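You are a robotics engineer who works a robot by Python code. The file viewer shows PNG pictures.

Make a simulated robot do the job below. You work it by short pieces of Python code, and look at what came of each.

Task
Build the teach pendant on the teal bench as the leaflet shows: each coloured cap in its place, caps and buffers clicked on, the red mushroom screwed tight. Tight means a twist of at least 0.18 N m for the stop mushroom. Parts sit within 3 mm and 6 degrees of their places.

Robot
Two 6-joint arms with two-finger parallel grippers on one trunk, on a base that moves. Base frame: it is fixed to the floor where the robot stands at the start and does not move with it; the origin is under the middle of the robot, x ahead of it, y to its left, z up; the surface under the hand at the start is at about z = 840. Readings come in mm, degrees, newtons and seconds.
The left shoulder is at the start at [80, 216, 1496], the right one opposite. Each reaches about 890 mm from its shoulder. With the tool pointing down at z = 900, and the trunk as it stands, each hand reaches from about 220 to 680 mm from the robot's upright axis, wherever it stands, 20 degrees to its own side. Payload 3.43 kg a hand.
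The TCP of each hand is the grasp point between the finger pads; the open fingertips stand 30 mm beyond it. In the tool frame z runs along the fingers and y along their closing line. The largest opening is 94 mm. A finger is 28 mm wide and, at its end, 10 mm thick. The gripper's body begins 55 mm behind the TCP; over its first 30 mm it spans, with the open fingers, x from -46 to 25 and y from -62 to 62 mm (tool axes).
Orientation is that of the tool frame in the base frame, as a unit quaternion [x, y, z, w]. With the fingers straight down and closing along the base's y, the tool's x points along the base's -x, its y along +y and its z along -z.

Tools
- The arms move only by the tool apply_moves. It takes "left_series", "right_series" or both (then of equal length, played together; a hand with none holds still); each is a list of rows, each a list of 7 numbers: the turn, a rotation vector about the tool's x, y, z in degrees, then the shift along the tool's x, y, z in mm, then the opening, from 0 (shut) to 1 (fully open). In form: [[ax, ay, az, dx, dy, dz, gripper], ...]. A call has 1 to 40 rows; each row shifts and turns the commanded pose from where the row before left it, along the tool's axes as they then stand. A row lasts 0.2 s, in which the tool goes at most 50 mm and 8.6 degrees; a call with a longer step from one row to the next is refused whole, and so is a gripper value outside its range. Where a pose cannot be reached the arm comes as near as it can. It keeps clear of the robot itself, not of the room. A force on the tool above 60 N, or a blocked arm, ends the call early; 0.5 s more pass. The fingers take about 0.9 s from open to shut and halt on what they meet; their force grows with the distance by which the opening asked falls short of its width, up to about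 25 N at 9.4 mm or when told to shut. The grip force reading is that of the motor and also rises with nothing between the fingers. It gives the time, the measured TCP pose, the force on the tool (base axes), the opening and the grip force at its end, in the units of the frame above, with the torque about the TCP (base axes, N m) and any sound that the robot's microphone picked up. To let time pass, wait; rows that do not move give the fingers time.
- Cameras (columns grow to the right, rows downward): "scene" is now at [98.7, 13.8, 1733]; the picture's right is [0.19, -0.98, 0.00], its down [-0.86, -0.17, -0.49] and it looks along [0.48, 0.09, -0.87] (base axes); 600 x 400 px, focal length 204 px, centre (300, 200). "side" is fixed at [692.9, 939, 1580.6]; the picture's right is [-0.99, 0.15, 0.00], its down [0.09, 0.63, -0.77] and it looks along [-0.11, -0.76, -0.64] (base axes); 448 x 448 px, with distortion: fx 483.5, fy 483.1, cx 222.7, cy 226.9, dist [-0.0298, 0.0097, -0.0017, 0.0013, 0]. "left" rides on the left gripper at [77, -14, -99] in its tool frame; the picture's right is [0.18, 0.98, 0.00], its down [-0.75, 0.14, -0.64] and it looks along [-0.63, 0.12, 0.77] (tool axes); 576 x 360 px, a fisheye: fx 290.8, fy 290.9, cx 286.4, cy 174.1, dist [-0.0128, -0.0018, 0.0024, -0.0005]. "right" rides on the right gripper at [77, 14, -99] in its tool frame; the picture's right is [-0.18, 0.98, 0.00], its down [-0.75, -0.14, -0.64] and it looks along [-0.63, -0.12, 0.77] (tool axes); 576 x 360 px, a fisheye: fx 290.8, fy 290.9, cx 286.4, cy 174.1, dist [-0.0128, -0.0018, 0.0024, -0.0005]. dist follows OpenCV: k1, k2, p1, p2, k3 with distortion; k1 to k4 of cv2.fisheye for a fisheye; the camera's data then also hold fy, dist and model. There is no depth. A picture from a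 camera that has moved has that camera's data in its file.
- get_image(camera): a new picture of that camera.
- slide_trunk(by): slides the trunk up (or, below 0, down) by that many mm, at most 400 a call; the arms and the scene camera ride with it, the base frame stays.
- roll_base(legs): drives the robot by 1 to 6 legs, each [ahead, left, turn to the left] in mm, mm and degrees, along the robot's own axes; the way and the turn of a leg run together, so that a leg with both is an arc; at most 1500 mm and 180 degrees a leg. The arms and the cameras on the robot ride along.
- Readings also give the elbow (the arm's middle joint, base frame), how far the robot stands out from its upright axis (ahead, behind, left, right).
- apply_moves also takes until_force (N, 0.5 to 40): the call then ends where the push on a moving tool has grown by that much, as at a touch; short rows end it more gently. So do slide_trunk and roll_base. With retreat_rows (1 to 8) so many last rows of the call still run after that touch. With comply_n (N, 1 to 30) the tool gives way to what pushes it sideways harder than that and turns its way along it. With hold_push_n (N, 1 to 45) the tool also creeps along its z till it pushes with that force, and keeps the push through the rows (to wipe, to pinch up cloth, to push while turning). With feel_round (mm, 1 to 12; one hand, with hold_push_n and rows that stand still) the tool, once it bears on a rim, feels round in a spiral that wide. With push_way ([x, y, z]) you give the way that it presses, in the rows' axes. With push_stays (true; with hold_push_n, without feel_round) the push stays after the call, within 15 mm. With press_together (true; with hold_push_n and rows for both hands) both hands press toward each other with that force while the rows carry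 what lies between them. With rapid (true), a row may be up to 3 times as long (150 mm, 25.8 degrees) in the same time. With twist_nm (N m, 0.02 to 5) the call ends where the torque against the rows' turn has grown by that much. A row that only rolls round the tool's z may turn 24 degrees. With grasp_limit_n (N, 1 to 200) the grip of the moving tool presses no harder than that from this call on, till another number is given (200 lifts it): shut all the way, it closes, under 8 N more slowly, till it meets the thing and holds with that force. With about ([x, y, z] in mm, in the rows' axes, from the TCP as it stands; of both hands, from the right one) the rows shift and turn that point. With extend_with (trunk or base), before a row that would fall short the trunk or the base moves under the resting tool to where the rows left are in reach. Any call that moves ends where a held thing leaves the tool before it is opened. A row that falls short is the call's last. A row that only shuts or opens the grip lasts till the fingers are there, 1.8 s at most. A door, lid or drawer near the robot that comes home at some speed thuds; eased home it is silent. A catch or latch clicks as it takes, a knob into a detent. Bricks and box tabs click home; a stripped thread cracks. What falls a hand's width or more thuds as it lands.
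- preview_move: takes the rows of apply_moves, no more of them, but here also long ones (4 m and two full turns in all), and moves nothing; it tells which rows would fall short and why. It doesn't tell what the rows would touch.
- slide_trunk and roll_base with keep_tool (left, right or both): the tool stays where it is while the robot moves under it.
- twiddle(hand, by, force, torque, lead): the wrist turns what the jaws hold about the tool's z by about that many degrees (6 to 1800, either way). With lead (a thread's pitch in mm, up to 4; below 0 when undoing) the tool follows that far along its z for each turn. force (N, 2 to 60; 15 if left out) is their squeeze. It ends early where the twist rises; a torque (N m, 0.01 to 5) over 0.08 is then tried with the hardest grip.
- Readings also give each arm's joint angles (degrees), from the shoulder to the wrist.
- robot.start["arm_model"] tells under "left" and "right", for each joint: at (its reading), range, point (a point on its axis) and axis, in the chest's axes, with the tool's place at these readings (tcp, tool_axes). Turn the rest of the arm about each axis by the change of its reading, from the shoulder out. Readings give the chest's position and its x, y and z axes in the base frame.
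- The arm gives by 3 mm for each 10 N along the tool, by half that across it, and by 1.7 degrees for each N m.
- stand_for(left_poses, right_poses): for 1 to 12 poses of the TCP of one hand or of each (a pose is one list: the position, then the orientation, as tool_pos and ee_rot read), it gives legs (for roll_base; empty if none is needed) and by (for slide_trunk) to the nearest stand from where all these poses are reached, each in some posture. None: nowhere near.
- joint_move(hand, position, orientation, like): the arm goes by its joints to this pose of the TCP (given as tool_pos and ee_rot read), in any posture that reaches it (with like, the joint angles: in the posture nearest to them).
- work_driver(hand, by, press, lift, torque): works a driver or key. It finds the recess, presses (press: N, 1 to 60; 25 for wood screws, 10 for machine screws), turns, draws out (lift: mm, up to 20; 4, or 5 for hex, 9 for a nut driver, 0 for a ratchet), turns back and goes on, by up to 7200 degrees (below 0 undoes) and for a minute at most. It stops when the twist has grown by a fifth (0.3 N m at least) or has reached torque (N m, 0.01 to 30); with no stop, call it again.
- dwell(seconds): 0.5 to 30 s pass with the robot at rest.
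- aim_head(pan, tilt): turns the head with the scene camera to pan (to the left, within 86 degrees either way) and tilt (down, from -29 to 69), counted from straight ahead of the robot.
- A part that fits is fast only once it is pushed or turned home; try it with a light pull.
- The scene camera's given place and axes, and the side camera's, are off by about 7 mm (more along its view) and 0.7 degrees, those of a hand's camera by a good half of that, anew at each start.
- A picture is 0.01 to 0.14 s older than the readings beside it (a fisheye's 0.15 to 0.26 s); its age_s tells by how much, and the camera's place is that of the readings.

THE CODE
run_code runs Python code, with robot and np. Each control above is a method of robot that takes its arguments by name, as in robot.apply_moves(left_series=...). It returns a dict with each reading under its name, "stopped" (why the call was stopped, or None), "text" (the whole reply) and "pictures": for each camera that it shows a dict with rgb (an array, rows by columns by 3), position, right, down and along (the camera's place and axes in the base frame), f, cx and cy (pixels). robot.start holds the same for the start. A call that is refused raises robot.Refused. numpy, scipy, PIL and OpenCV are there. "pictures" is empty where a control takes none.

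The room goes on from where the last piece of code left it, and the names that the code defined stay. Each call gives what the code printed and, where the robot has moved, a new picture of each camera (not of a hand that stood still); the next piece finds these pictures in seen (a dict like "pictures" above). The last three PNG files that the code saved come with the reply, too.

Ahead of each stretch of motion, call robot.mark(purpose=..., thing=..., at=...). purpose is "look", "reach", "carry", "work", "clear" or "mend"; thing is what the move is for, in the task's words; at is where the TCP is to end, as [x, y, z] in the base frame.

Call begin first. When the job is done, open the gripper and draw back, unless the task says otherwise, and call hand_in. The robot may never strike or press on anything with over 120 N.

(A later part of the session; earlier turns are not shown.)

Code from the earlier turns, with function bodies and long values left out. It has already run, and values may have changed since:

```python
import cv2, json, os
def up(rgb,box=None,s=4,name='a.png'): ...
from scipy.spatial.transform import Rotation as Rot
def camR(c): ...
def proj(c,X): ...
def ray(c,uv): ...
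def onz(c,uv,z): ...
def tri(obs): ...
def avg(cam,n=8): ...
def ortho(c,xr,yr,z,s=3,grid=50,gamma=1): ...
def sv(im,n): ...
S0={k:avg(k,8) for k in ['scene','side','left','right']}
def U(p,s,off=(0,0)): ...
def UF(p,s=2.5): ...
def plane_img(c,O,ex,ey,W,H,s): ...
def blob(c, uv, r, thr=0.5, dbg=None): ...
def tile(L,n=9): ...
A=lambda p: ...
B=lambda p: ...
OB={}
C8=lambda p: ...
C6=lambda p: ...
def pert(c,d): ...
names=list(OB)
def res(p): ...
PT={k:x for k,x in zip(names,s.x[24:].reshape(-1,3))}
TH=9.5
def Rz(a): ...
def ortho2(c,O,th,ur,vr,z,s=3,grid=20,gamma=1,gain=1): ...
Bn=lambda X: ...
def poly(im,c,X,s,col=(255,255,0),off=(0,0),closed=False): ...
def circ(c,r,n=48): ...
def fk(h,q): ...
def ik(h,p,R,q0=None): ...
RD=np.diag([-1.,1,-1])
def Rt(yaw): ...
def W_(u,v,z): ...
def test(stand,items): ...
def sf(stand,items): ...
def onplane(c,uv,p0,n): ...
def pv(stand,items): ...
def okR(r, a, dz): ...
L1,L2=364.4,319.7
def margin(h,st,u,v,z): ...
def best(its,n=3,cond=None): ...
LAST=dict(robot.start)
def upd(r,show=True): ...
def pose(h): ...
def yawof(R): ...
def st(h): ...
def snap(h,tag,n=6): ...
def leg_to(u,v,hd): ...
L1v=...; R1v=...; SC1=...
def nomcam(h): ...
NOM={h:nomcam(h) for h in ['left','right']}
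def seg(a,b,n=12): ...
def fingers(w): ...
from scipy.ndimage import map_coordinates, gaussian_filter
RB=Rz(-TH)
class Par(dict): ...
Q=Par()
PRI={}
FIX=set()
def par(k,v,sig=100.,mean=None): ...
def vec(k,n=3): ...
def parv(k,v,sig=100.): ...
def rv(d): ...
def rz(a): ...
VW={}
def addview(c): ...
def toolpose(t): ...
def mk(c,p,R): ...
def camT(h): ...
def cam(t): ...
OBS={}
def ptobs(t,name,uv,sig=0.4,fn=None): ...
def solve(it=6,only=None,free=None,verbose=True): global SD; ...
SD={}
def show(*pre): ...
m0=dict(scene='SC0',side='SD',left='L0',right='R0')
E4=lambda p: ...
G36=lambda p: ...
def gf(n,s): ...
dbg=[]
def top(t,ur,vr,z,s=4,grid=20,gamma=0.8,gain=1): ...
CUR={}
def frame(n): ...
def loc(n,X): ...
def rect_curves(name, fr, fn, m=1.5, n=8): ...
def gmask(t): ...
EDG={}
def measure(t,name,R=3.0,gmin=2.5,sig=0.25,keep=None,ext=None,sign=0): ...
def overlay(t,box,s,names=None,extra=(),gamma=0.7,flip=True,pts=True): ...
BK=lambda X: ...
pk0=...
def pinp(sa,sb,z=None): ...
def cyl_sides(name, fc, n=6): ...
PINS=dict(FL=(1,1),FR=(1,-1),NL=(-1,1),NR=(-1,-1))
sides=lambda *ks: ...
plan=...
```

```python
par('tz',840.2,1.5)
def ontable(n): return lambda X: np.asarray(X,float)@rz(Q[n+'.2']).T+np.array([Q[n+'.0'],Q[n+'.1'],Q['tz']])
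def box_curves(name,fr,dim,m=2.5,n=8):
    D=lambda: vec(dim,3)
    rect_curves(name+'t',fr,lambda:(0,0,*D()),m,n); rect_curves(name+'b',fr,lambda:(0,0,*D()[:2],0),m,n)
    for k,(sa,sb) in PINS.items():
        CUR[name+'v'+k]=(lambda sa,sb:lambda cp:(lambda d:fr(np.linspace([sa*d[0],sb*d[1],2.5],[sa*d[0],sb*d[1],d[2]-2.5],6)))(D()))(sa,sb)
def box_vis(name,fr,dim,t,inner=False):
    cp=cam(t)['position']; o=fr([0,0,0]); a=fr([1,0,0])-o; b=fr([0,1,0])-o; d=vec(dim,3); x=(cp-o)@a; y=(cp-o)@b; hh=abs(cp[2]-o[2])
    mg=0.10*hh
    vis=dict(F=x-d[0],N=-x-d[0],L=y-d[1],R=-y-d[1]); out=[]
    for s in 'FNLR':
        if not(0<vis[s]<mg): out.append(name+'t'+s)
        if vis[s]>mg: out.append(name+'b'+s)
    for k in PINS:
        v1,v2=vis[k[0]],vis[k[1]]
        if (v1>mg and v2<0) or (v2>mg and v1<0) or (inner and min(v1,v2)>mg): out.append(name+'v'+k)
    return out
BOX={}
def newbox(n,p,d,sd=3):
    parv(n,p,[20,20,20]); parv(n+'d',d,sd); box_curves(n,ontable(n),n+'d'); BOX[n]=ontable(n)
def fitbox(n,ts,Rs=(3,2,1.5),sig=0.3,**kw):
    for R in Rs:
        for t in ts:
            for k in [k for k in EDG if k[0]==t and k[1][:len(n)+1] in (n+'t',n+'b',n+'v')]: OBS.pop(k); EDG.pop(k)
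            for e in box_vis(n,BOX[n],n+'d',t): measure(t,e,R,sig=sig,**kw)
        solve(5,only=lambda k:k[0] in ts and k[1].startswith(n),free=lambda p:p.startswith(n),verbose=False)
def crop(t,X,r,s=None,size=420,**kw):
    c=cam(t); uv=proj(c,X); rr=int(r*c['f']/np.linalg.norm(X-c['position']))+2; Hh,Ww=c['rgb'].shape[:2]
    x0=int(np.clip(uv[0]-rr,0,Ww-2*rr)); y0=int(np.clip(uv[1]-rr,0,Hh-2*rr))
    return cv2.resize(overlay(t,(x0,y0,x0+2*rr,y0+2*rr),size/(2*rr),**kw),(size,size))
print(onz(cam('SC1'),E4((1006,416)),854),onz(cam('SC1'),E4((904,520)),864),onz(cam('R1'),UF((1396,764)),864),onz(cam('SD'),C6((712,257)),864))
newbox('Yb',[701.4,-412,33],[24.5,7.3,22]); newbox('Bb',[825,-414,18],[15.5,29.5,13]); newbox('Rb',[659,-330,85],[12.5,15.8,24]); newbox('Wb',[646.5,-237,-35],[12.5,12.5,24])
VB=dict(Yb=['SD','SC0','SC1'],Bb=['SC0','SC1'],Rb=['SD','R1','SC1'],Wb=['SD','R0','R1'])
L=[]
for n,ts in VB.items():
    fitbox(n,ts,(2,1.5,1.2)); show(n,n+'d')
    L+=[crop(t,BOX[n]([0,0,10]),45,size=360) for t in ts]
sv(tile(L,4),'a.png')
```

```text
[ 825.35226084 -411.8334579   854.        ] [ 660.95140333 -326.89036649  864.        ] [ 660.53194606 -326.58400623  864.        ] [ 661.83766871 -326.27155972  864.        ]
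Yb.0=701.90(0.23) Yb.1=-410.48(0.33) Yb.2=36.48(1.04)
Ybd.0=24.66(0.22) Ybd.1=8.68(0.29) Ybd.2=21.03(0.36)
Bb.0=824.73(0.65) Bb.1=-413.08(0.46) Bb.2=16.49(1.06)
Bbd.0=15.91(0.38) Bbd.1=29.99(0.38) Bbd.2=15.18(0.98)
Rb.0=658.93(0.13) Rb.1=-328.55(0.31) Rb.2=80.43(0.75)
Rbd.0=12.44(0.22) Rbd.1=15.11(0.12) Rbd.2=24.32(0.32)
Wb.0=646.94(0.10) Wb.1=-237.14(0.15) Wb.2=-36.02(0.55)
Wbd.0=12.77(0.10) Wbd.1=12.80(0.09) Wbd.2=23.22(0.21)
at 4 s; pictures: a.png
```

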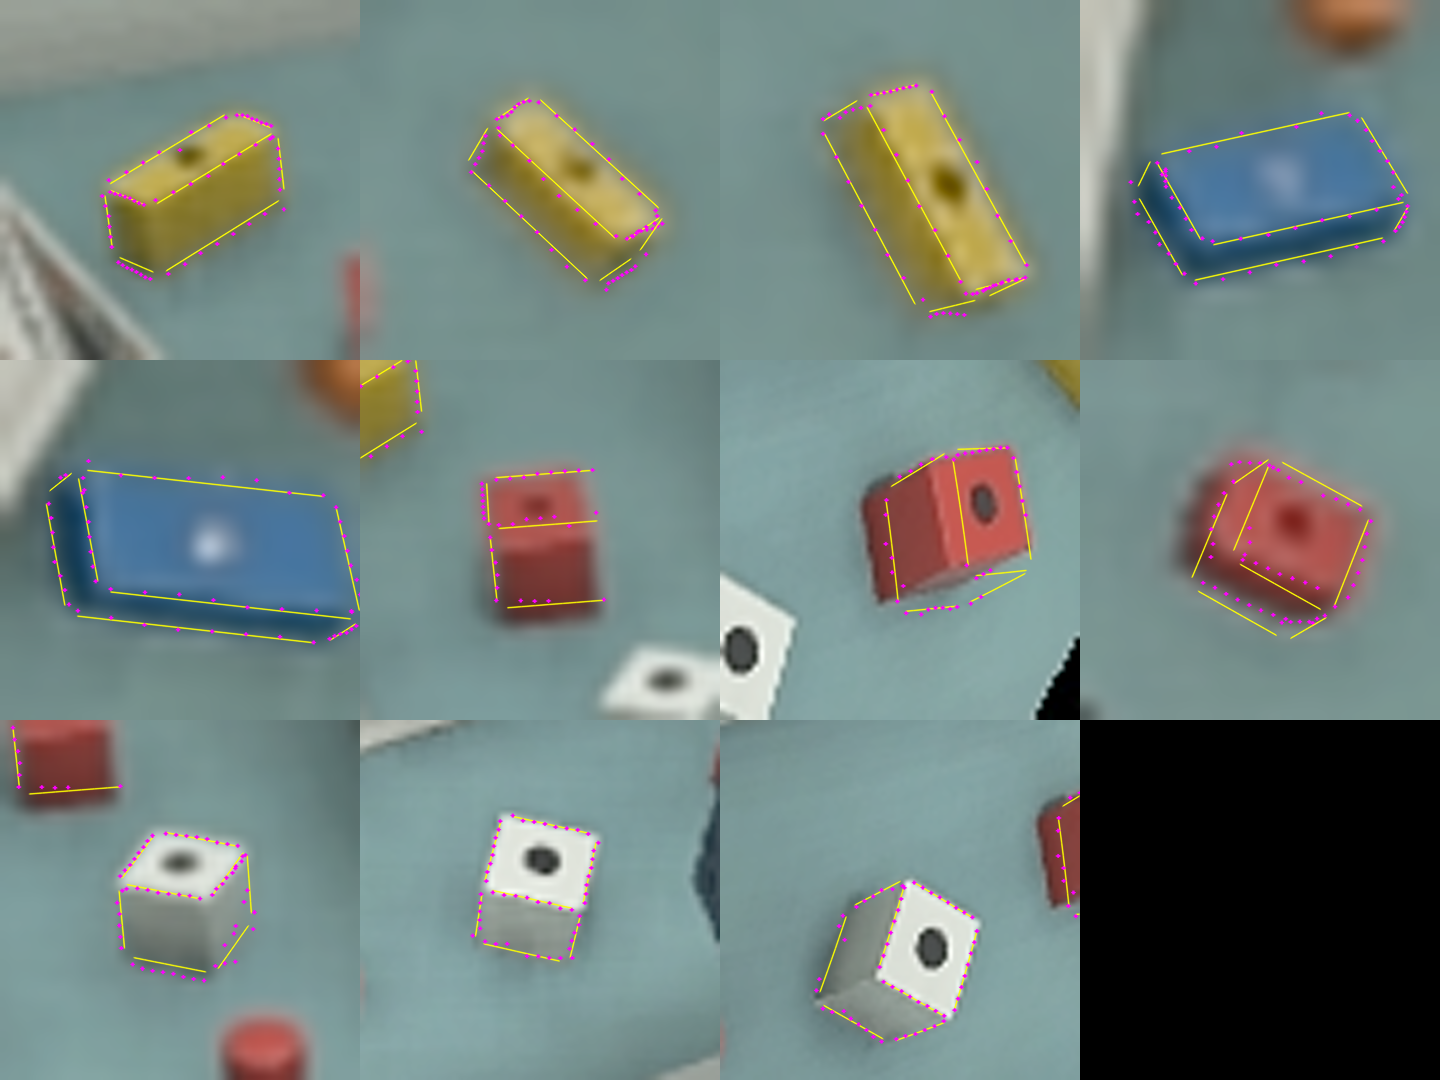

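```python
from scipy.interpolate import PchipInterpolator
def RT(yaw): return rz(yaw)@RD          # tool down in bench axes
def yawB(R): return np.degrees(np.arctan2(-R[1,0],-R[0,0]))
CMD={h:[toolpose(t)[0].copy(),RT(12.45),1.0] for h,t in (('left','L1'),('right','R1'))}
HP=np.array([[x,y,z] for x in(-46,-10,25) for y in(-62,-31,0,31,62) for z in(-55,-85)]+[[x,y,z] for x in(-48,28) for y in(-50,0,50) for z in(-100,-125)],float)
def handpts(h,w):
    F=[[x,s*(w/2+y),z] for s in(1,-1) for x in(-14,14) for y,z in((0,30),(10,30),(15,5),(18,-40))]
    cy=-14 if h=='left' else 14
    return np.r_[HP,F,[[77+x,cy+y,-99+z] for x in(-15,28) for y in(-18,18) for z in(-30,12)]]
LFo=np.array([704,78.5,840.]); LFa=np.array([19,-418.8,0.]); LFb=np.array([149.6,8.5,262.])
def d_leaf(X):
    a=LFa/np.linalg.norm(LFa); b=LFb/np.linalg.norm(LFb); d=X-LFo
    s=np.clip(d@a,0,np.linalg.norm(LFa)); t=np.clip(d@b,0,np.linalg.norm(LFb))
    return np.linalg.norm(d-s[:,None]*a-t[:,None]*b,axis=1)
def armpts(h,p,R):
    s=1 if h=='left' else -1; Rc=RB@np.array(LAST['chest axes']).T; sh=RB@np.array(LAST['chest position'])+Rc@[79.6,215.6*s,0]
    w=p-205*R[:,2]; d=w-sh; r=np.hypot(*d[:2]); D=min(np.linalg.norm(d),683.9); e=np.r_[d[:2]/r,0]
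    a=np.arctan2(r,-d[2])-np.arccos(np.clip((L1**2+D*D-L2**2)/(2*L1*D),-1,1)); el=sh+L1*(np.sin(a)*e+np.array([0,0,-np.cos(a)]))
    return np.r_[np.linspace(p-125*R[:,2],w,4),np.linspace(w,el,12)]
def check(h,poses,held=None):
    o='left' if h=='right' else 'right'; po,Ro,go=CMD[o]; OP=handpts(o,94*go)@Ro.T+po; OA=armpts(o,po,Ro); m=dict(leaf=1e9,wallR=1e9,wallF=1e9,other=1e9,tipz=1e9)
    for p,R,g in poses:
        X=handpts(h,94*g)@R.T+p; Ar=armpts(h,p,R); m['tipz']=min(m['tipz'],X[:,2].min())
        if held is not None: X=np.r_[X,held@R.T+p]
        m['leaf']=min(m['leaf'],d_leaf(X).min(),d_leaf(Ar).min()-42); m['wallR']=min(m['wallR'],X[:,1].min()+512,Ar[:,1].min()-42+512); m['wallF']=min(m['wallF'],985-X[:,0].max(),985-42-Ar[:,0].max())
        dd=lambda a,b:np.linalg.norm(a[:,None]-b[None],axis=2).min()
        m['other']=min(m['other'],dd(X,OP),dd(X,OA)-42,dd(Ar,OP)-42,dd(Ar,OA)-84)
    return {k:round(float(v)) for k,v in m.items()}
def path(h,wps,v=42.,w=8.2,acc=14.,v_end=None):
    # wps: (u,v,z,yaw[,opening mm]); smooth path from the commanded pose, eased at both ends
    p0,R0,g0=CMD[h]; y0=yawB(R0); K=[np.r_[p0,y0,g0]]
    for q in wps: K.append(np.r_[q[:4],q[4]/94 if len(q)>4 else K[-1][4]])
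    K=np.array(K,float); wt=v/w
    d=np.maximum(np.maximum(np.linalg.norm(np.diff(K[:,:3],axis=0),axis=1),np.abs(np.diff(K[:,3]))*wt),1e-3); s=np.r_[0,np.cumsum(d)]
    F=PchipInterpolator(s,K)(np.linspace(0,s[-1],2001))
    ds=np.maximum(np.linalg.norm(np.diff(F[:,:3],axis=0),axis=1),np.abs(np.diff(F[:,3]))*wt)+1e-9; S=np.r_[0,np.cumsum(ds)]; Lt=S[-1]
    n=1
    while True:
        stp=np.minimum(v,acc*np.minimum(np.arange(1,n+1),np.arange(n,0,-1)))
        if stp.sum()>=Lt: break
        n+=1
    ss=np.cumsum(stp)*Lt/stp.sum(); G_=np.stack([np.interp(ss,S,F[:,j]) for j in range(5)],-1)
    tilt=R0@RT(y0).T if not KEEP_TILT.get(h) is False else np.eye(3)
    return [(g[:3],RT(g[3])@TILT[h],float(np.clip(g[4],0,1))) for g in G_]
KEEP_TILT={}; TILT={'left':np.eye(3),'right':np.eye(3)}
def rows_of(h,poses):
    p,R,g=CMD[h]; rows=[]
    for p2,R2,g2 in poses:
        rows.append([float(x) for x in np.r_[np.degrees(Rot.from_matrix(R.T@R2).as_rotvec()),R.T@(p2-p),g2]]); p,R=p2,R2
    return rows
def run(PS,show=True,**kw):
    n=max(len(v) for v in PS.values()); PS={h:list(v)+[v[-1]]*(n-len(v)) for h,v in PS.items()}
    args={h+'_series':rows_of(h,v) for h,v in PS.items()}
    t=robot.preview_move(**args)['text']
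    if 'short' in t: print('PREVIEW',t); raise RuntimeError('preview falls short')
    r=upd(robot.apply_moves(**args,**kw),show)
    for h,v in PS.items():
        if r['stopped'] or any(k in kw for k in ('hold_push_n','comply_n','feel_round')):
            p,R=pose(h); CMD[h]=[RB@p,v[-1][1] if abs((yawB(RB@R)-yawB(v[-1][1])+180)%360-180)<0.6 and 'twist_nm' not in kw else RT(yawB(RB@R))@TILT[h],v[-1][2]]
        else: CMD[h]=[v[-1][0].copy(),v[-1][1].copy(),v[-1][2]]
        if show: st(h); print('   meas-cmd',(RB@pose(h)[0]-CMD[h][0]).round(1),'chest z',LAST['chest position'][2])
    ex_={k:v for k,v in r.items() if k not in robot.start}
    if ex_ and show: print(ex_)
    return r
def mark(purpose,thing,p): robot.mark(purpose=purpose,thing=thing,at=[round(float(x),1) for x in W_(*p[:3])])
def look(h,tag,n=6): return addview(snap(h,tag,n))
def full(t,name='a.png',s=2.5,**kw): sv(overlay(t,(0,0,576,360),s,**kw),name)
ps=path('right',[(672,-200,990,22,70),(690,-385,950,34,44),(702,-410.5,918,36,44)])
print(len(ps),check('right',ps))
mark('reach','yellow block',(702,-410.5,918))
r=run({'right':ps})
look('right','R2')
full('R2',names=[e for n in('Yb','Bb','Wb') for e in box_vis(n,BOX[n],n+'d','R2')])
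```

```text
13 {'leaf': 61, 'wallR': 37, 'wallF': 209, 'other': 323, 'tipz': 888}
PREVIEW right hand would fall short: row 4 (row 4: joint 5 at its end (1 is at the shoulder); short by 40.0 mm and 2.0 degrees; another posture of the arm reaches the last pose; with extend_with the robot looks for a place from which the rows are in reach)
Traceback (most recent call last):
  File "code20", line 72, in <module>
    r=run({'right':ps})
  File "code20", line 56, in run
    if 'short' in t: print('PREVIEW',t); raise RuntimeError('preview falls short')
                                         ^^^^^^^^^^^^^^^^^^^^^^^^^^^^^^^^^^^^^^^^^
RuntimeError: preview falls short
at 4 s; pictures: scene, side
```

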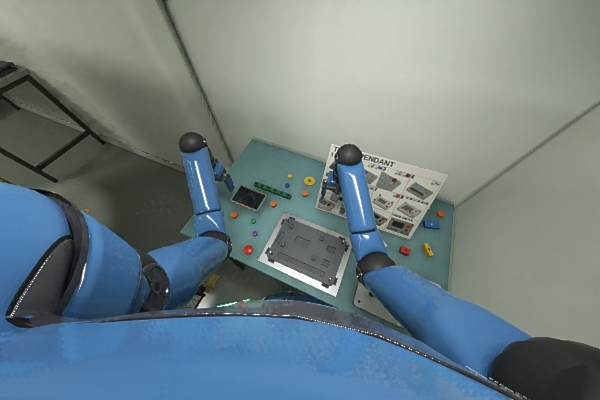

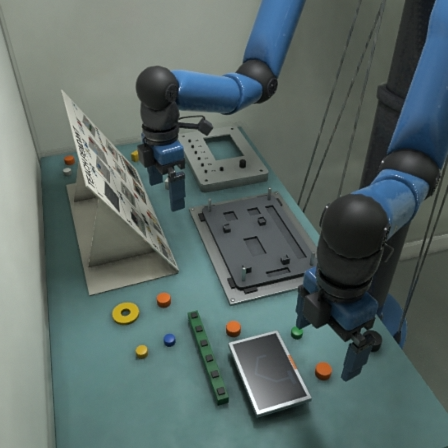

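```python
def stand():
    c=RB@np.array(LAST['chest position']); return (c[0],c[1],LAST['robot x, y, heading'][2]-TH,c[2])
_check=check
def check(h,poses,held=None):
    m=_check(h,poses,held); m['arm']=round(float(min(margin(h,stand(),*p) for p,R,g in poses))); return m
ps=path('right',[(680,-110,972,19,75),(672,-260,945,27,55),(702,-410.5,918,36,44)])
print(len(ps),check('right',ps))
mark('reach','yellow block',(702,-410.5,918))
r=run({'right':ps})
look('right','R2')
full('R2',names=[e for n in('Yb','Bb','Wb') for e in box_vis(n,BOX[n],n+'d','R2')])
```

```text
13 {'leaf': 45, 'wallR': 37, 'wallF': 209, 'other': 322, 'tipz': 888, 'arm': 8}
stopped: None | t 6.7
right uvz [ 703.3 -409.4  916. ] yaw 35.93 zax [0.09 0.14] F [-1.1  0.4 -0.3] T [0.04 0.05 0.  ] w 44.3 gf 0.1 q [31.5, 11.4, 0.0, 88.5, 0.0, -99.8, -54.8]
   meas-cmd [ 1.3  1.1 -2. ] chest z 1451.0
{"right joints allow a turn about the tool's z of": [220.0, -110.0]}
at 7 s; pictures: scene, right, side, a.png
```

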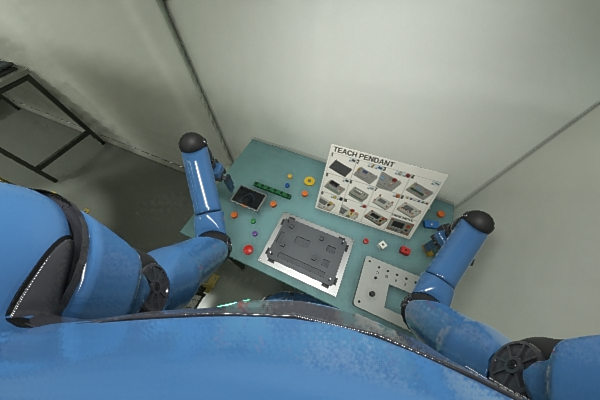

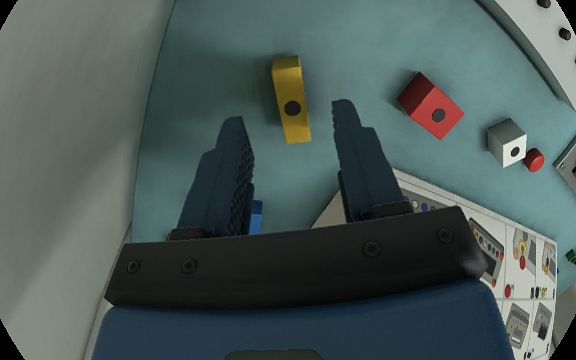

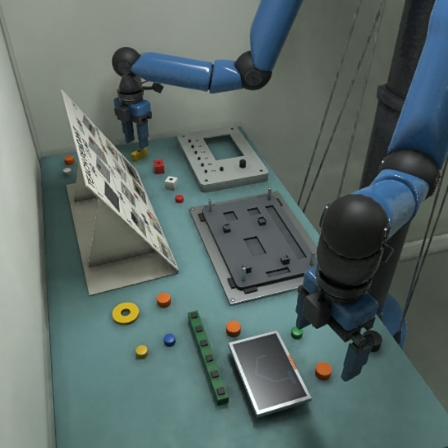

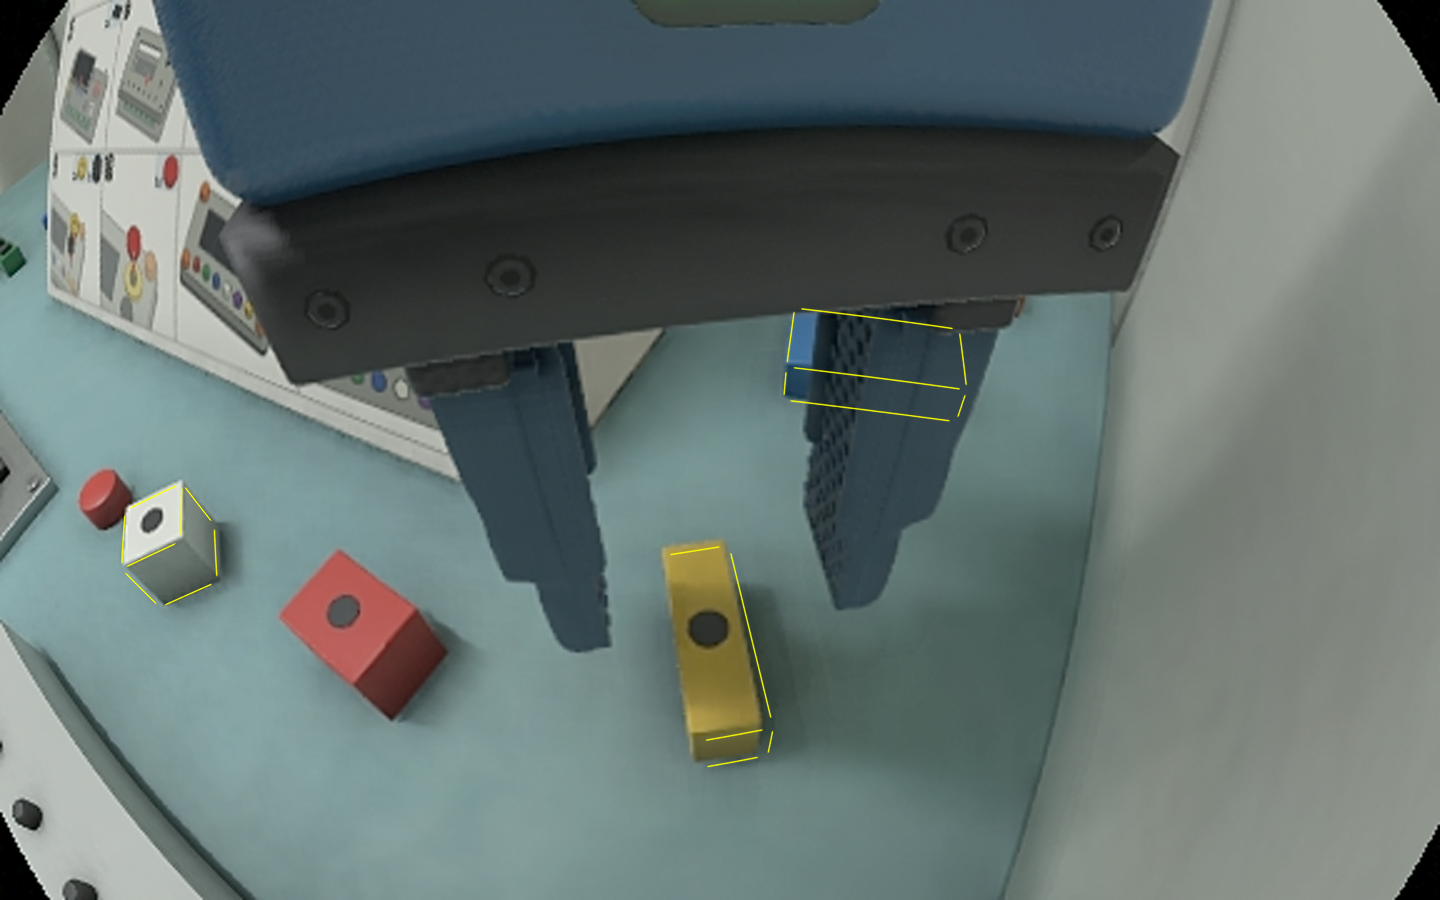

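```python
def drop(pred):
    for k in [k for k in OBS if pred(k)]: OBS.pop(k); EDG.pop(k,None)
def dot(t,uv,r,dark=True):
    # centroid of a dark (or light) round mark
    c=VW[t]; S=8; x0,y0=int(round(uv[0]-r)),int(round(uv[1]-r)); n=int(2*r+1)
    pad=cv2.copyMakeBorder(c['rgb'],40,40,40,40,cv2.BORDER_REPLICATE)
    f=cv2.resize(pad[y0+40:y0+40+n,x0+40:x0+40+n].astype(np.float32),None,fx=S,fy=S,interpolation=cv2.INTER_CUBIC)
    m=len(f)//2; ce=np.median(f[m-4:m+4,m-4:m+4].reshape(-1,3),0); yy,xx=np.mgrid[:len(f),:len(f)]; rr=np.hypot(xx-m,yy-m)
    bg=np.median(f[(rr>0.85*m)&(rr<m)],0); d=((f-bg)@(ce-bg))/np.sum((ce-bg)**2)
    nl,lab=cv2.connectedComponents(((d>0.5)&(rr<m)).astype(np.uint8)); ys,xs=np.nonzero(lab==lab[m,m])
    return np.array([(xs.mean()+0.5)/S-0.5+x0,(ys.mean()+0.5)/S-0.5+y0])
topc=lambda n:(lambda:BOX[n]([0,0,Q[n+'d.2']]))
drop(lambda k:k[1] in('yblk','wblk') or k[1][:2] in('Yb','Rb') or (k[1][:2]=='Bb' and k[0]=='SC0'))
for k,v in zip(range(3),(660.5,-327,-5)): Q[f'Rb.{k}']=v
for k,v in zip(range(3),(24,7.3,23.5)): Q[f'Ybd.{k}']=v
Q['Yb.1']=-408.5
for n,t,uv,r in [('Yb','R2',UF((708,628)),10),('Rb','R2',UF((343,610)),10),('Wb','R2',UF((152,520)),7),('Rb','R1',UF((1396,764)),6),('Wb','R1',UF((1284,831)),6),('Wb','R0',UF((833,481)),5)]:
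    ptobs(t,n+'dot',dot(t,uv,r),0.25,topc(n))
ptobs('SD','Wbdot',C6((786,355)),.4,topc('Wb')); ptobs('SD','Rbdot',C6((712,257)),.4,topc('Rb')); ptobs('SD','Ybdot',C6((594,184)),.4,topc('Yb'))
ptobs('R2','scrFR',UF((33,487)),0.5)
solve(6)
fitbox('Yb',['R2'],(4,2,1.5)); fitbox('Rb',['R2','R1'],(4,2,1.5)); fitbox('Wb',['R2','R1','R0'],(2,1.5))
solve(6); show('Yb','Ybd','Rb','Rbd','Wb','Wbd','tz','heright','dR2','B')
sv(tile([crop('R2',BOX[n]([0,0,10]),35,size=480) for n in('Yb','Rb','Wb')],3),'a.png')
p,R=toolpose('R2'); print(p,yawB(R),R.T@(BOX['Yb']([0,0,0])-p), p-CMD['right'][0])
```

```text
cost 161.2 n 196 last step 0.041
cost 208.4 n 200 last step 0.035
Yb.0=702.31(0.78) Yb.1=-408.89(0.62) Yb.2=34.88(0.33)
Ybd.0=24.88(0.15) Ybd.1=7.75(0.18) Ybd.2=23.00(0.45)
Rb.0=661.80(0.73) Rb.1=-324.29(0.56) Rb.2=85.52(0.39)
Rbd.0=15.88(0.11) Rbd.1=12.90(0.10) Rbd.2=24.98(0.25)
Wb.0=647.26(0.71) Wb.1=-236.23(0.51) Wb.2=-35.47(0.43)
Wbd.0=12.69(0.07) Wbd.1=12.80(0.08) Wbd.2=25.30(0.18)
tz=838.87(0.77)
heright.0=-0.55(0.70) heright.1=-1.67(0.24) heright.2=0.92(0.70) heright.3=0.21(0.06) heright.4=-0.10(0.10) heright.5=-0.22(0.07)
dR2.0=-0.52(0.48) dR2.1=-0.22(0.55) dR2.2=0.19(0.47) dR2.3=0.01(0.07) dR2.4=0.03(0.07) dR2.5=-0.03(0.06)
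B.0=508.14(0.82) B.1=37.20(0.37) B.2=858.04(0.81) B.3=0.06(0.07)
[ 702.83582289 -410.10381627  916.58210851] 35.84236707848746 [-0.14393889  1.25060995 77.70877606] [ 0.83582289  0.39618373 -1.41789149]
at 7 s; pictures: a.png
```

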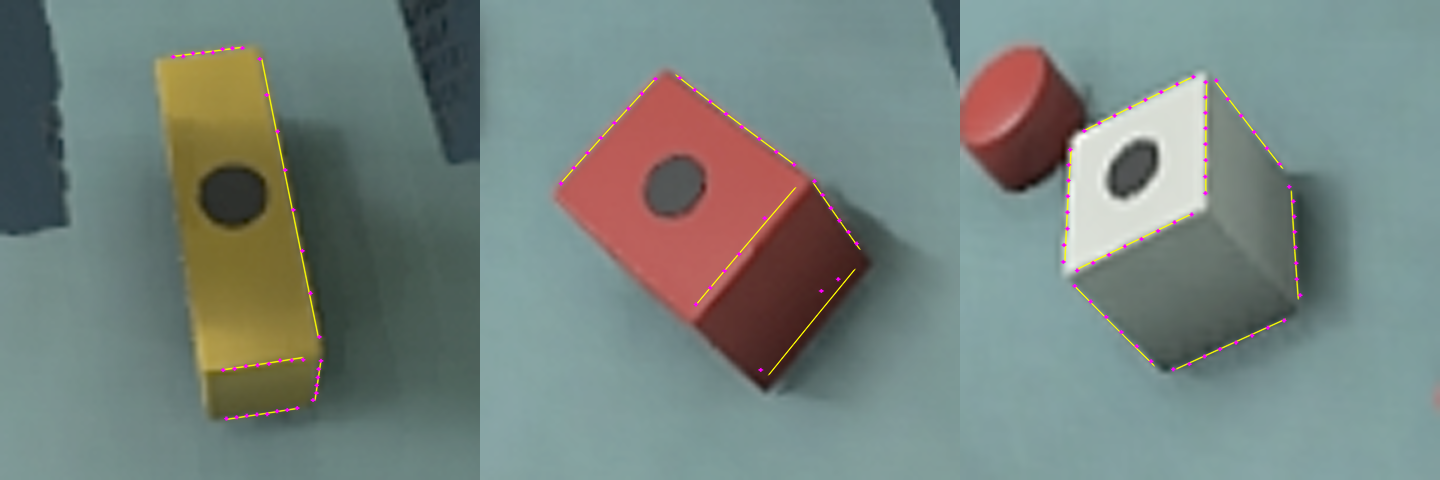

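```python
def box_vis(name,fr,dim,t,inner=False):
    cp=cam(t)['position']; o=fr([0,0,0]); a=fr([1,0,0])-o; b=fr([0,1,0])-o; d=vec(dim,3); x=(cp-o)@a; y=(cp-o)@b; hh=abs(cp[2]-o[2])
    mg=0.12*hh; vis=dict(F=x-d[0],N=-x-d[0],L=y-d[1],R=-y-d[1]); out=[]
    for s in 'FNLR':
        if vis[s]<=0 or (inner and vis[s]>mg): out.append(name+'t'+s)
        if vis[s]>0: out.append(name+'b'+s)
    for k in PINS:
        v1,v2=vis[k[0]],vis[k[1]]
        if (v1>mg and v2<0) or (v2>mg and v1<0): out.append(name+'v'+k)
    return out
drop(lambda k:k[1][:3] in('Rbt','Rbb','Rbv'))
par('Rb.2',-4.5,20); parv('Rbd',[12.9,16.1,26.5],3)
fitbox('Rb',['R2','R1'],(4,2,1.5)); fitbox('Yb',['R2'],(2,1.5)); fitbox('Wb',['R2','R1','R0'],(2,1.5))
solve(6); show('Yb','Ybd','Rb','Rbd','Wb','Wbd','tz','heright','B')
sv(tile([crop('R2',BOX[n]([0,0,10]),35,size=480) for n in('Yb','Rb','Wb')],3),'a.png')
OFF={}
def setoff(h,t):
    p,R=toolpose(t); OFF[h]=np.r_[p-CMD[h][0],(yawB(R)-yawB(CMD[h][1])+180)%360-180]; return OFF[h]
def tgt(h,p,yaw,w=None):
    q=np.r_[p,yaw]-OFF[h]; return tuple(q) if w is None else (*q,w)
def grip(h,w): p,R,g=CMD[h]; return (p.copy(),R.copy(),w/94)
print(setoff('right','R2'))
g=BOX['Yb']([4,0,40]); ps=path('right',[tgt('right',g,Q['Yb.2'],30)],v=20,acc=8)
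print(len(ps),check('right',ps))
mark('reach','yellow block',g)
r=run({'right':ps+[(ps[-1][0],ps[-1][1],0.0)]})
look('right','R3'); full('R3','b.png',names=box_vis('Yb',BOX['Yb'],'Ybd','R3'))
```

```text
cost 171.6 n 200 last step 0.005
Yb.0=702.00(0.79) Yb.1=-409.00(0.61) Yb.2=35.11(0.29)
Ybd.0=24.29(0.26) Ybd.1=7.72(0.09) Ybd.2=24.63(0.71)
Rb.0=661.86(0.73) Rb.1=-325.55(0.55) Rb.2=-4.86(0.34)
Rbd.0=12.64(0.07) Rbd.1=16.33(0.17) Rbd.2=25.91(0.31)
Wb.0=647.47(0.71) Wb.1=-236.68(0.51) Wb.2=-35.82(0.51)
Wbd.0=12.62(0.08) Wbd.1=12.74(0.09) Wbd.2=25.70(0.21)
tz=838.64(0.77)
heright.0=-0.61(0.70) heright.1=-1.53(0.24) heright.2=0.96(0.70) heright.3=0.27(0.06) heright.4=-0.13(0.11) heright.5=-0.19(0.07)
B.0=508.31(0.82) B.1=36.96(0.37) B.2=857.92(0.81) B.3=0.04(0.07)
[ 0.87720957  0.47939599 -1.70266116 -0.13338267]
4 {'leaf': 45, 'wallR': 37, 'wallF': 207, 'other': 478, 'tipz': 850, 'arm': 77}
stopped: None | t 8.2
right uvz [ 704.9 -406.3  879.6] yaw 35.27 zax [0. 0.] F [-0.1  0.  -0.6] T [ 0.01 -0.    0.  ] w 14.7 gf 24.9 q [30.9, 11.7, 0.0, 81.3, 0.0, -93.2, -53.8]
   meas-cmd [ 0.5  0.9 -0.7] chest z 1451.2
{"right joints allow a turn about the tool's z of": [220.0, -110.0]}
at 8 s; pictures: scene, right, side, a.png, b.png
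```

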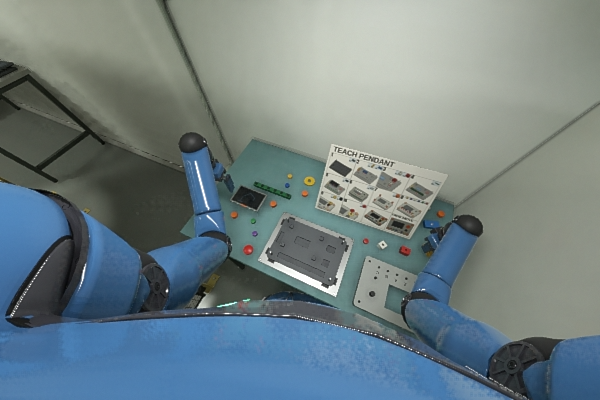

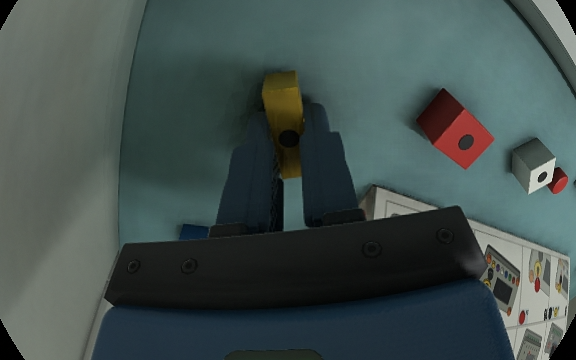

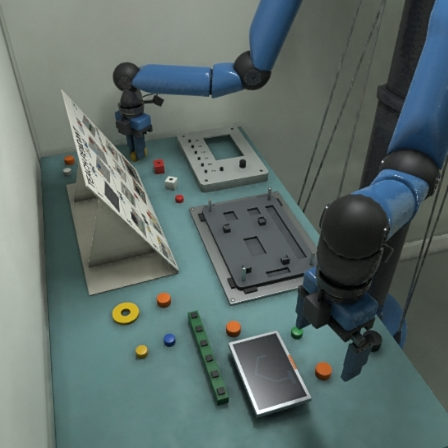

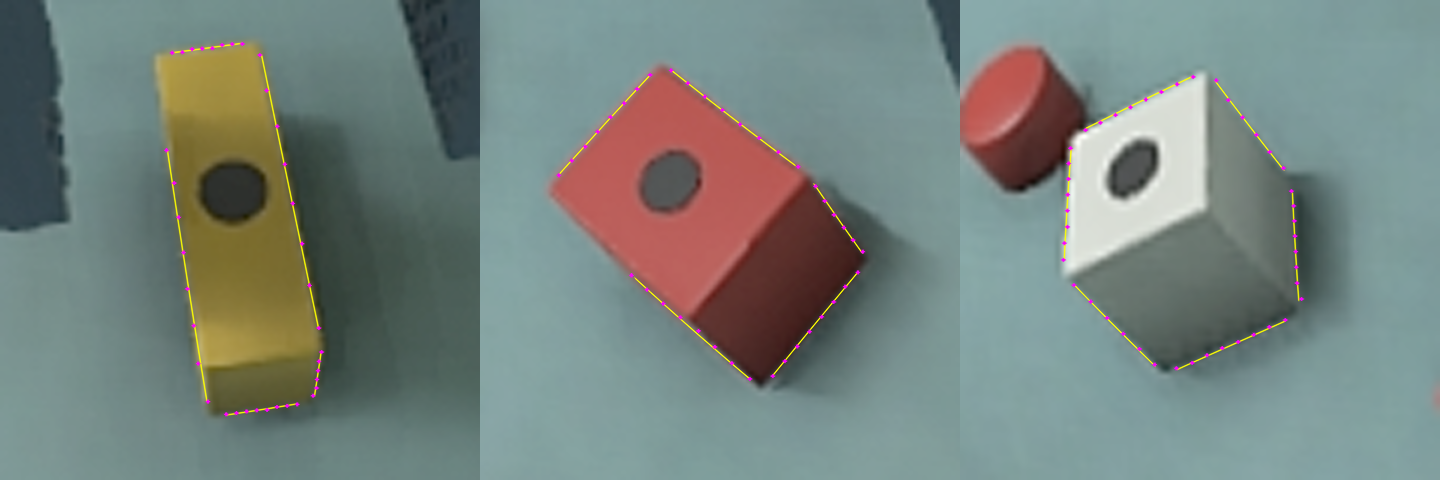

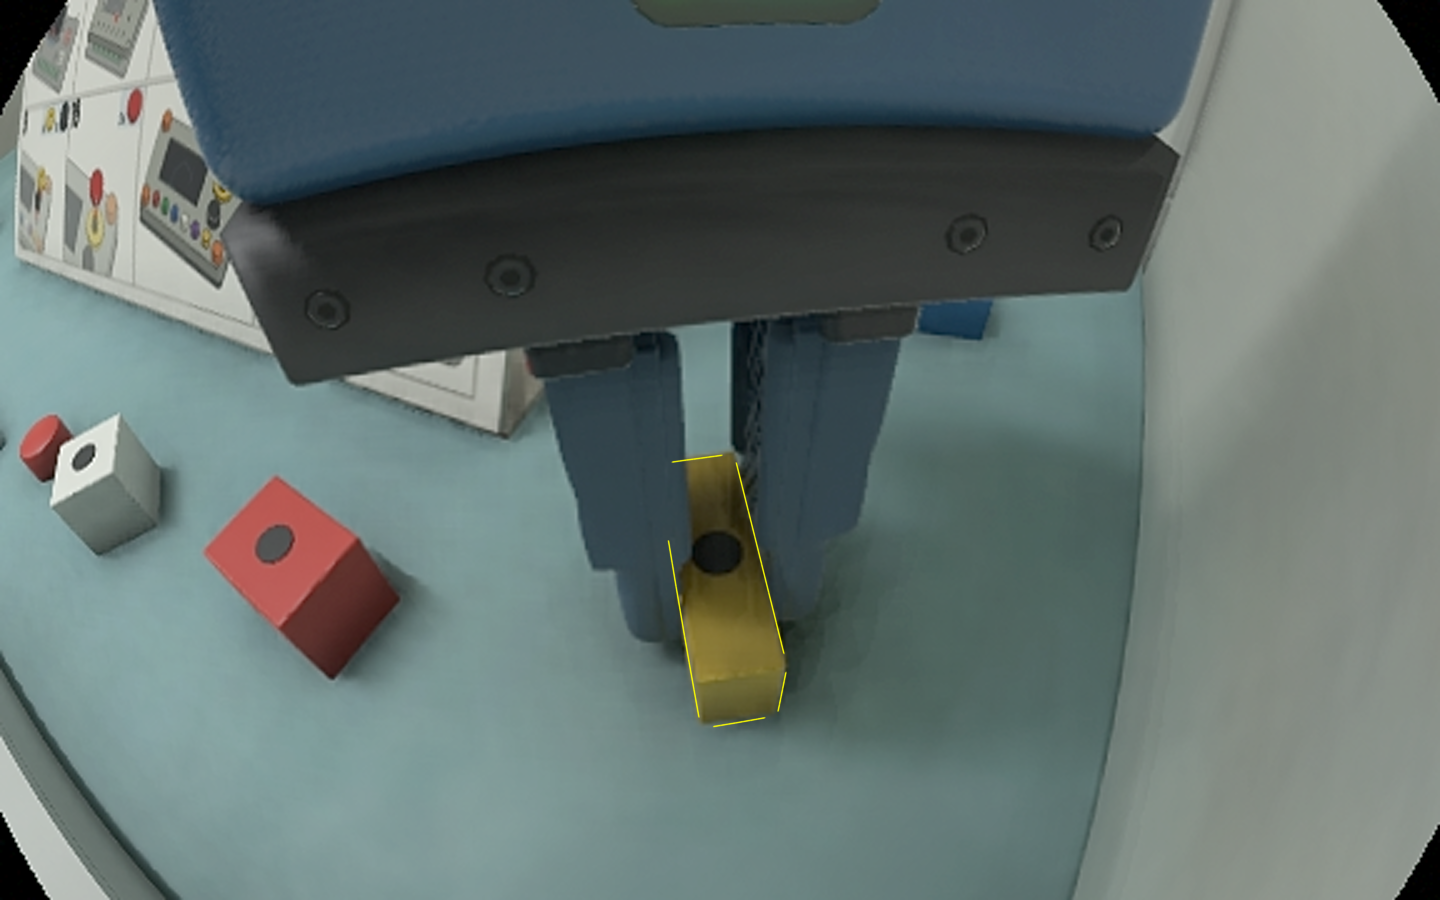

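```python
def addstatic(t,blocks=(),R=(2.5,1.5)):
    for n in blocks:
        uv=proj(cam(t),topc(n)()); c=cam(t); r=int(7*c['f']/np.linalg.norm(topc(n)()-c['position'])+1)
        ptobs(t,n+'dot',dot(t,uv,r),0.25,topc(n)); fitbox(n,[t],R)
addstatic('R3',['Rb','Wb']); solve(5); print(setoff('right','R3'),toolpose('R3')[0][2]-Q['tz'])
OFF['right']=np.array([0.7,0.5,-1.2,0])
g=BK([Q['pY.0']+4,Q['pY.1'],55]); p0=CMD['right'][0]
ps=path('right',[(p0[0]-3,p0[1]+6,915,34),(650,-300,950,26),(560,-20,952,8),(g[0],g[1]-12,936,0.5),tgt('right',g,Q['B.3'])])
print(len(ps),check('right',ps))
mark('carry','yellow block',g)
r=run({'right':ps})
look('right','R4'); full('R4','a.png',names=sides('pY','pB','pR','pW','pS','out','jig'))
```

```text
cost 179.5 n 206 last step 0.015
[ 1.0905016   0.18923117 -1.05141671  0.02704034] 40.411622581557936
18 {'leaf': 55, 'wallR': 41, 'wallF': 208, 'other': 81, 'tipz': 864, 'arm': 27}
stopped: None | t 12.2
right uvz [514.1 158.1 911.7] yaw 0.26 zax [ 0.23 -0.02] F [-0.1  0.3 -0.6] T [-0.02 -0.02  0.  ] w 14.6 gf 24.9 q [-51.0, 20.3, 0.0, 75.0, -0.1, -95.2, 63.3]
   meas-cmd [ 2.  -0.2 -2.6] chest z 1451.3
{"right joints allow a turn about the tool's z of": [100.0, -230.0]}
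at 12 s; pictures: scene, right, side, a.png
```

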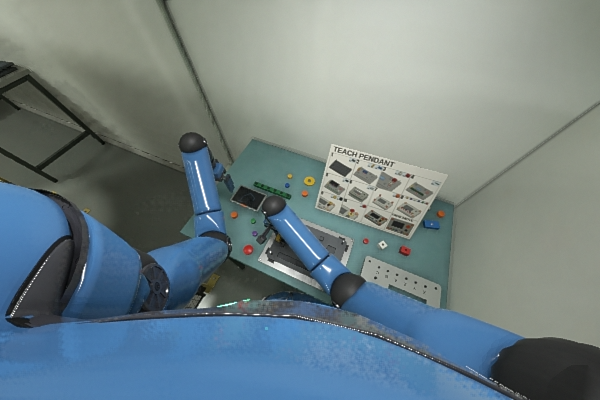

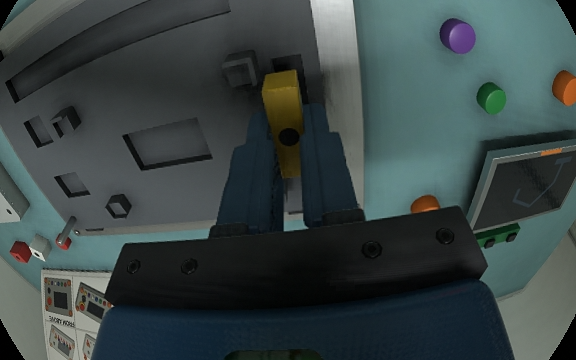

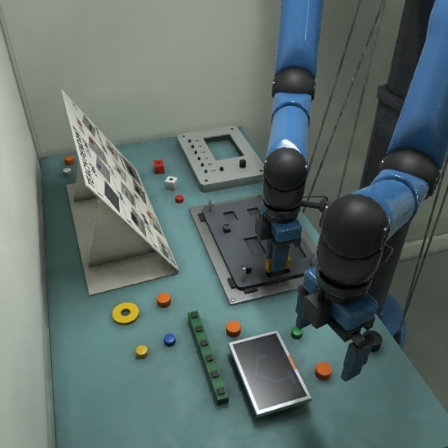

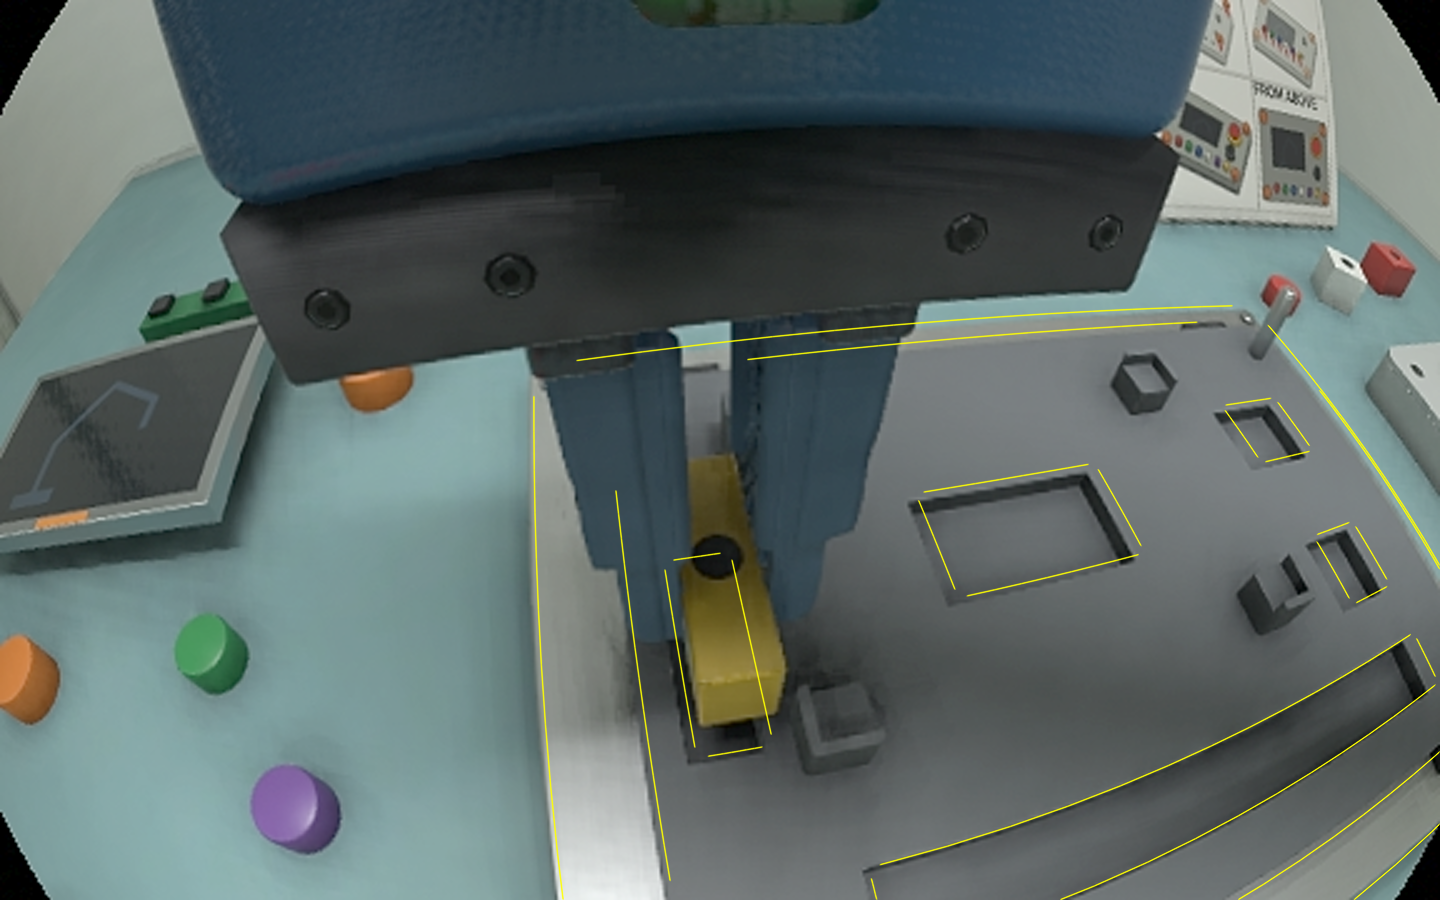

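```python
def corner(k,sa,sb): return lambda: BK([Q[k+'.0']+sa*Q[k+'.2'],Q[k+'.1']+sb*Q[k+'.3'],0])
for nm,k,sa,sb,uv in [('c1','pB',1,1,(908,504)),('c2','pB',1,-1,(1088,473)),('c3','pB',-1,-1,(1139,558)),('c4','pR',1,1,(1215,412)),('c5','pR',-1,-1,(1307,457)),('c6','pS',1,1,(863,872)),('c7','pY',-1,1,(688,763))]:
    ptobs('R4',nm,UF(uv),0.7,corner(k,sa,sb))
ptobs('R4','scrFR',UF((1246,319)),0.5); ptobs('R4','Wbdot',UF((1348,262)),0.5,topc('Wb')); ptobs('R4','Rbdot',UF((1394,254)),0.6,topc('Rb'))
dbg=[]
for k,uv,r in (('gcap',(211,654),21),('pcap',(295,808),24)): ptobs('R4',k,blob(VW['R4'],UF(uv),r,dbg=dbg),0.8)
solve(8); show('B','heright','dR4','tz')
for R in (2.5,1.5):
    for n in sides('pB','pR','pW')+['pSF','pSL','pSR','pSN','outN','jigL','pinFR+','pinFR-']: measure('R4',n,R,gmin=2)
    measure('R4','outL',R,keep=lambda i:i<8); measure('R4','outF',R,keep=lambda i:i<9); measure('R4','pYN',R); measure('R4','pYL',R,keep=lambda i:i<3)
    solve(5)
drop(lambda k:k[0]=='R4' and k[1] in ['c%d'%i for i in range(1,8)]); solve(5)
show('B','pY','pB','pR','pW','pS','out','jig','pin','heleft','heright','dR4','tz','gtipb','gtipf')
full('R4','a.png')
print(sorted([(round(float(np.sqrt(np.mean(OBS[k]()**2))*getattr(OBS[k],'sg',.4)),2),k) for k in OBS],reverse=True)[:12])
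```

```text
cost 192.9 n 216 last step 0.009
B.0=507.99(0.79) B.1=37.30(0.34) B.2=857.37(0.77) B.3=0.05(0.07)
heright.0=-0.41(0.69) heright.1=-1.50(0.22) heright.2=0.91(0.69) heright.3=0.32(0.05) heright.4=-0.14(0.10) heright.5=-0.18(0.06)
dR4.0=0.45(0.39) dR4.1=-0.95(0.39) dR4.2=1.59(0.42) dR4.3=-0.04(0.06) dR4.4=-0.03(0.07) dR4.5=-0.01(0.06)
tz=838.48(0.73)
cost 253.3 n 216 last step 0.061
cost 235.5 n 216 last step 0.02
cost 223.0 n 216 last step 0.007
B.0=507.43(0.69) B.1=37.39(0.33) B.2=857.10(0.76) B.3=0.06(0.06)
pY.0=1.48(0.16) pY.1=122.08(0.19) pY.2=25.60(0.11) pY.3=8.45(0.11)
pB.0=19.44(0.14) pB.1=30.19(0.14) pB.2=16.65(0.07) pB.3=30.61(0.08)
pR.0=37.41(0.15) pR.1=-88.28(0.19) pR.2=13.67(0.08) pR.3=17.22(0.12)
pW.0=-22.48(0.14) pW.1=-87.74(0.21) pW.2=13.64(0.09) pW.3=13.49(0.13)
pS.0=-65.28(0.16) pS.1=-0.94(0.22) pS.2=10.53(0.08) pS.3=99.93(0.22)
out.0=96.45(0.15) out.1=140.01(0.19)
jig.0=0.91(0.41) jig.1=0.17(0.15) jig.2=119.67(0.41) jig.3=164.27(0.22) jig.4=-12.67(0.34)
pin.0=78.15(0.18) pin.1=121.83(0.19) pin.2=33.01(0.52) pin.3=3.89(0.07)
heleft.0=3.83(0.69) heleft.1=0.26(0.26) heleft.2=-3.33(0.70) heleft.3=-0.12(0.07) heleft.4=0.06(0.11) heleft.5=0.13(0.07)
heright.0=-0.51(0.68) heright.1=-1.48(0.21) heright.2=0.82(0.69) heright.3=0.33(0.05) heright.4=-0.09(0.08) heright.5=-0.17(0.06)
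dR4.0=0.40(0.36) dR4.1=-1.23(0.34) dR4.2=2.00(0.37) dR4.3=-0.05(0.06) dR4.4=0.00(0.06) dR4.5=-0.00(0.05)
tz=838.36(0.73)
gtipb.0=-12.69(0.68) gtipb.1=47.12(0.24) gtipb.2=29.82(0.60)
gtipf.0=12.73(0.64) gtipf.1=47.11(0.24) gtipf.2=29.71(0.60)
[(0.93, ('R0', 'pRL')), (0.88, ('R1', 'lfBL')), (0.86, ('R0', 'WbbN')), (0.85, ('SD', 'WbbN')), (0.82, ('left', 'gtipb+')), (0.74, ('left', 'gtipb-')), (0.74, ('R1', 'WbvFL')), (0.73, ('SC1', 'BbvFL')), (0.61, ('right', 'gtipb-')), (0.6, ('R1', 'WbbL')), (0.58, ('SD', 'WbvNR')), (0.52, ('SD', 'lfBL'))]
at 12 s; pictures: a.png
```

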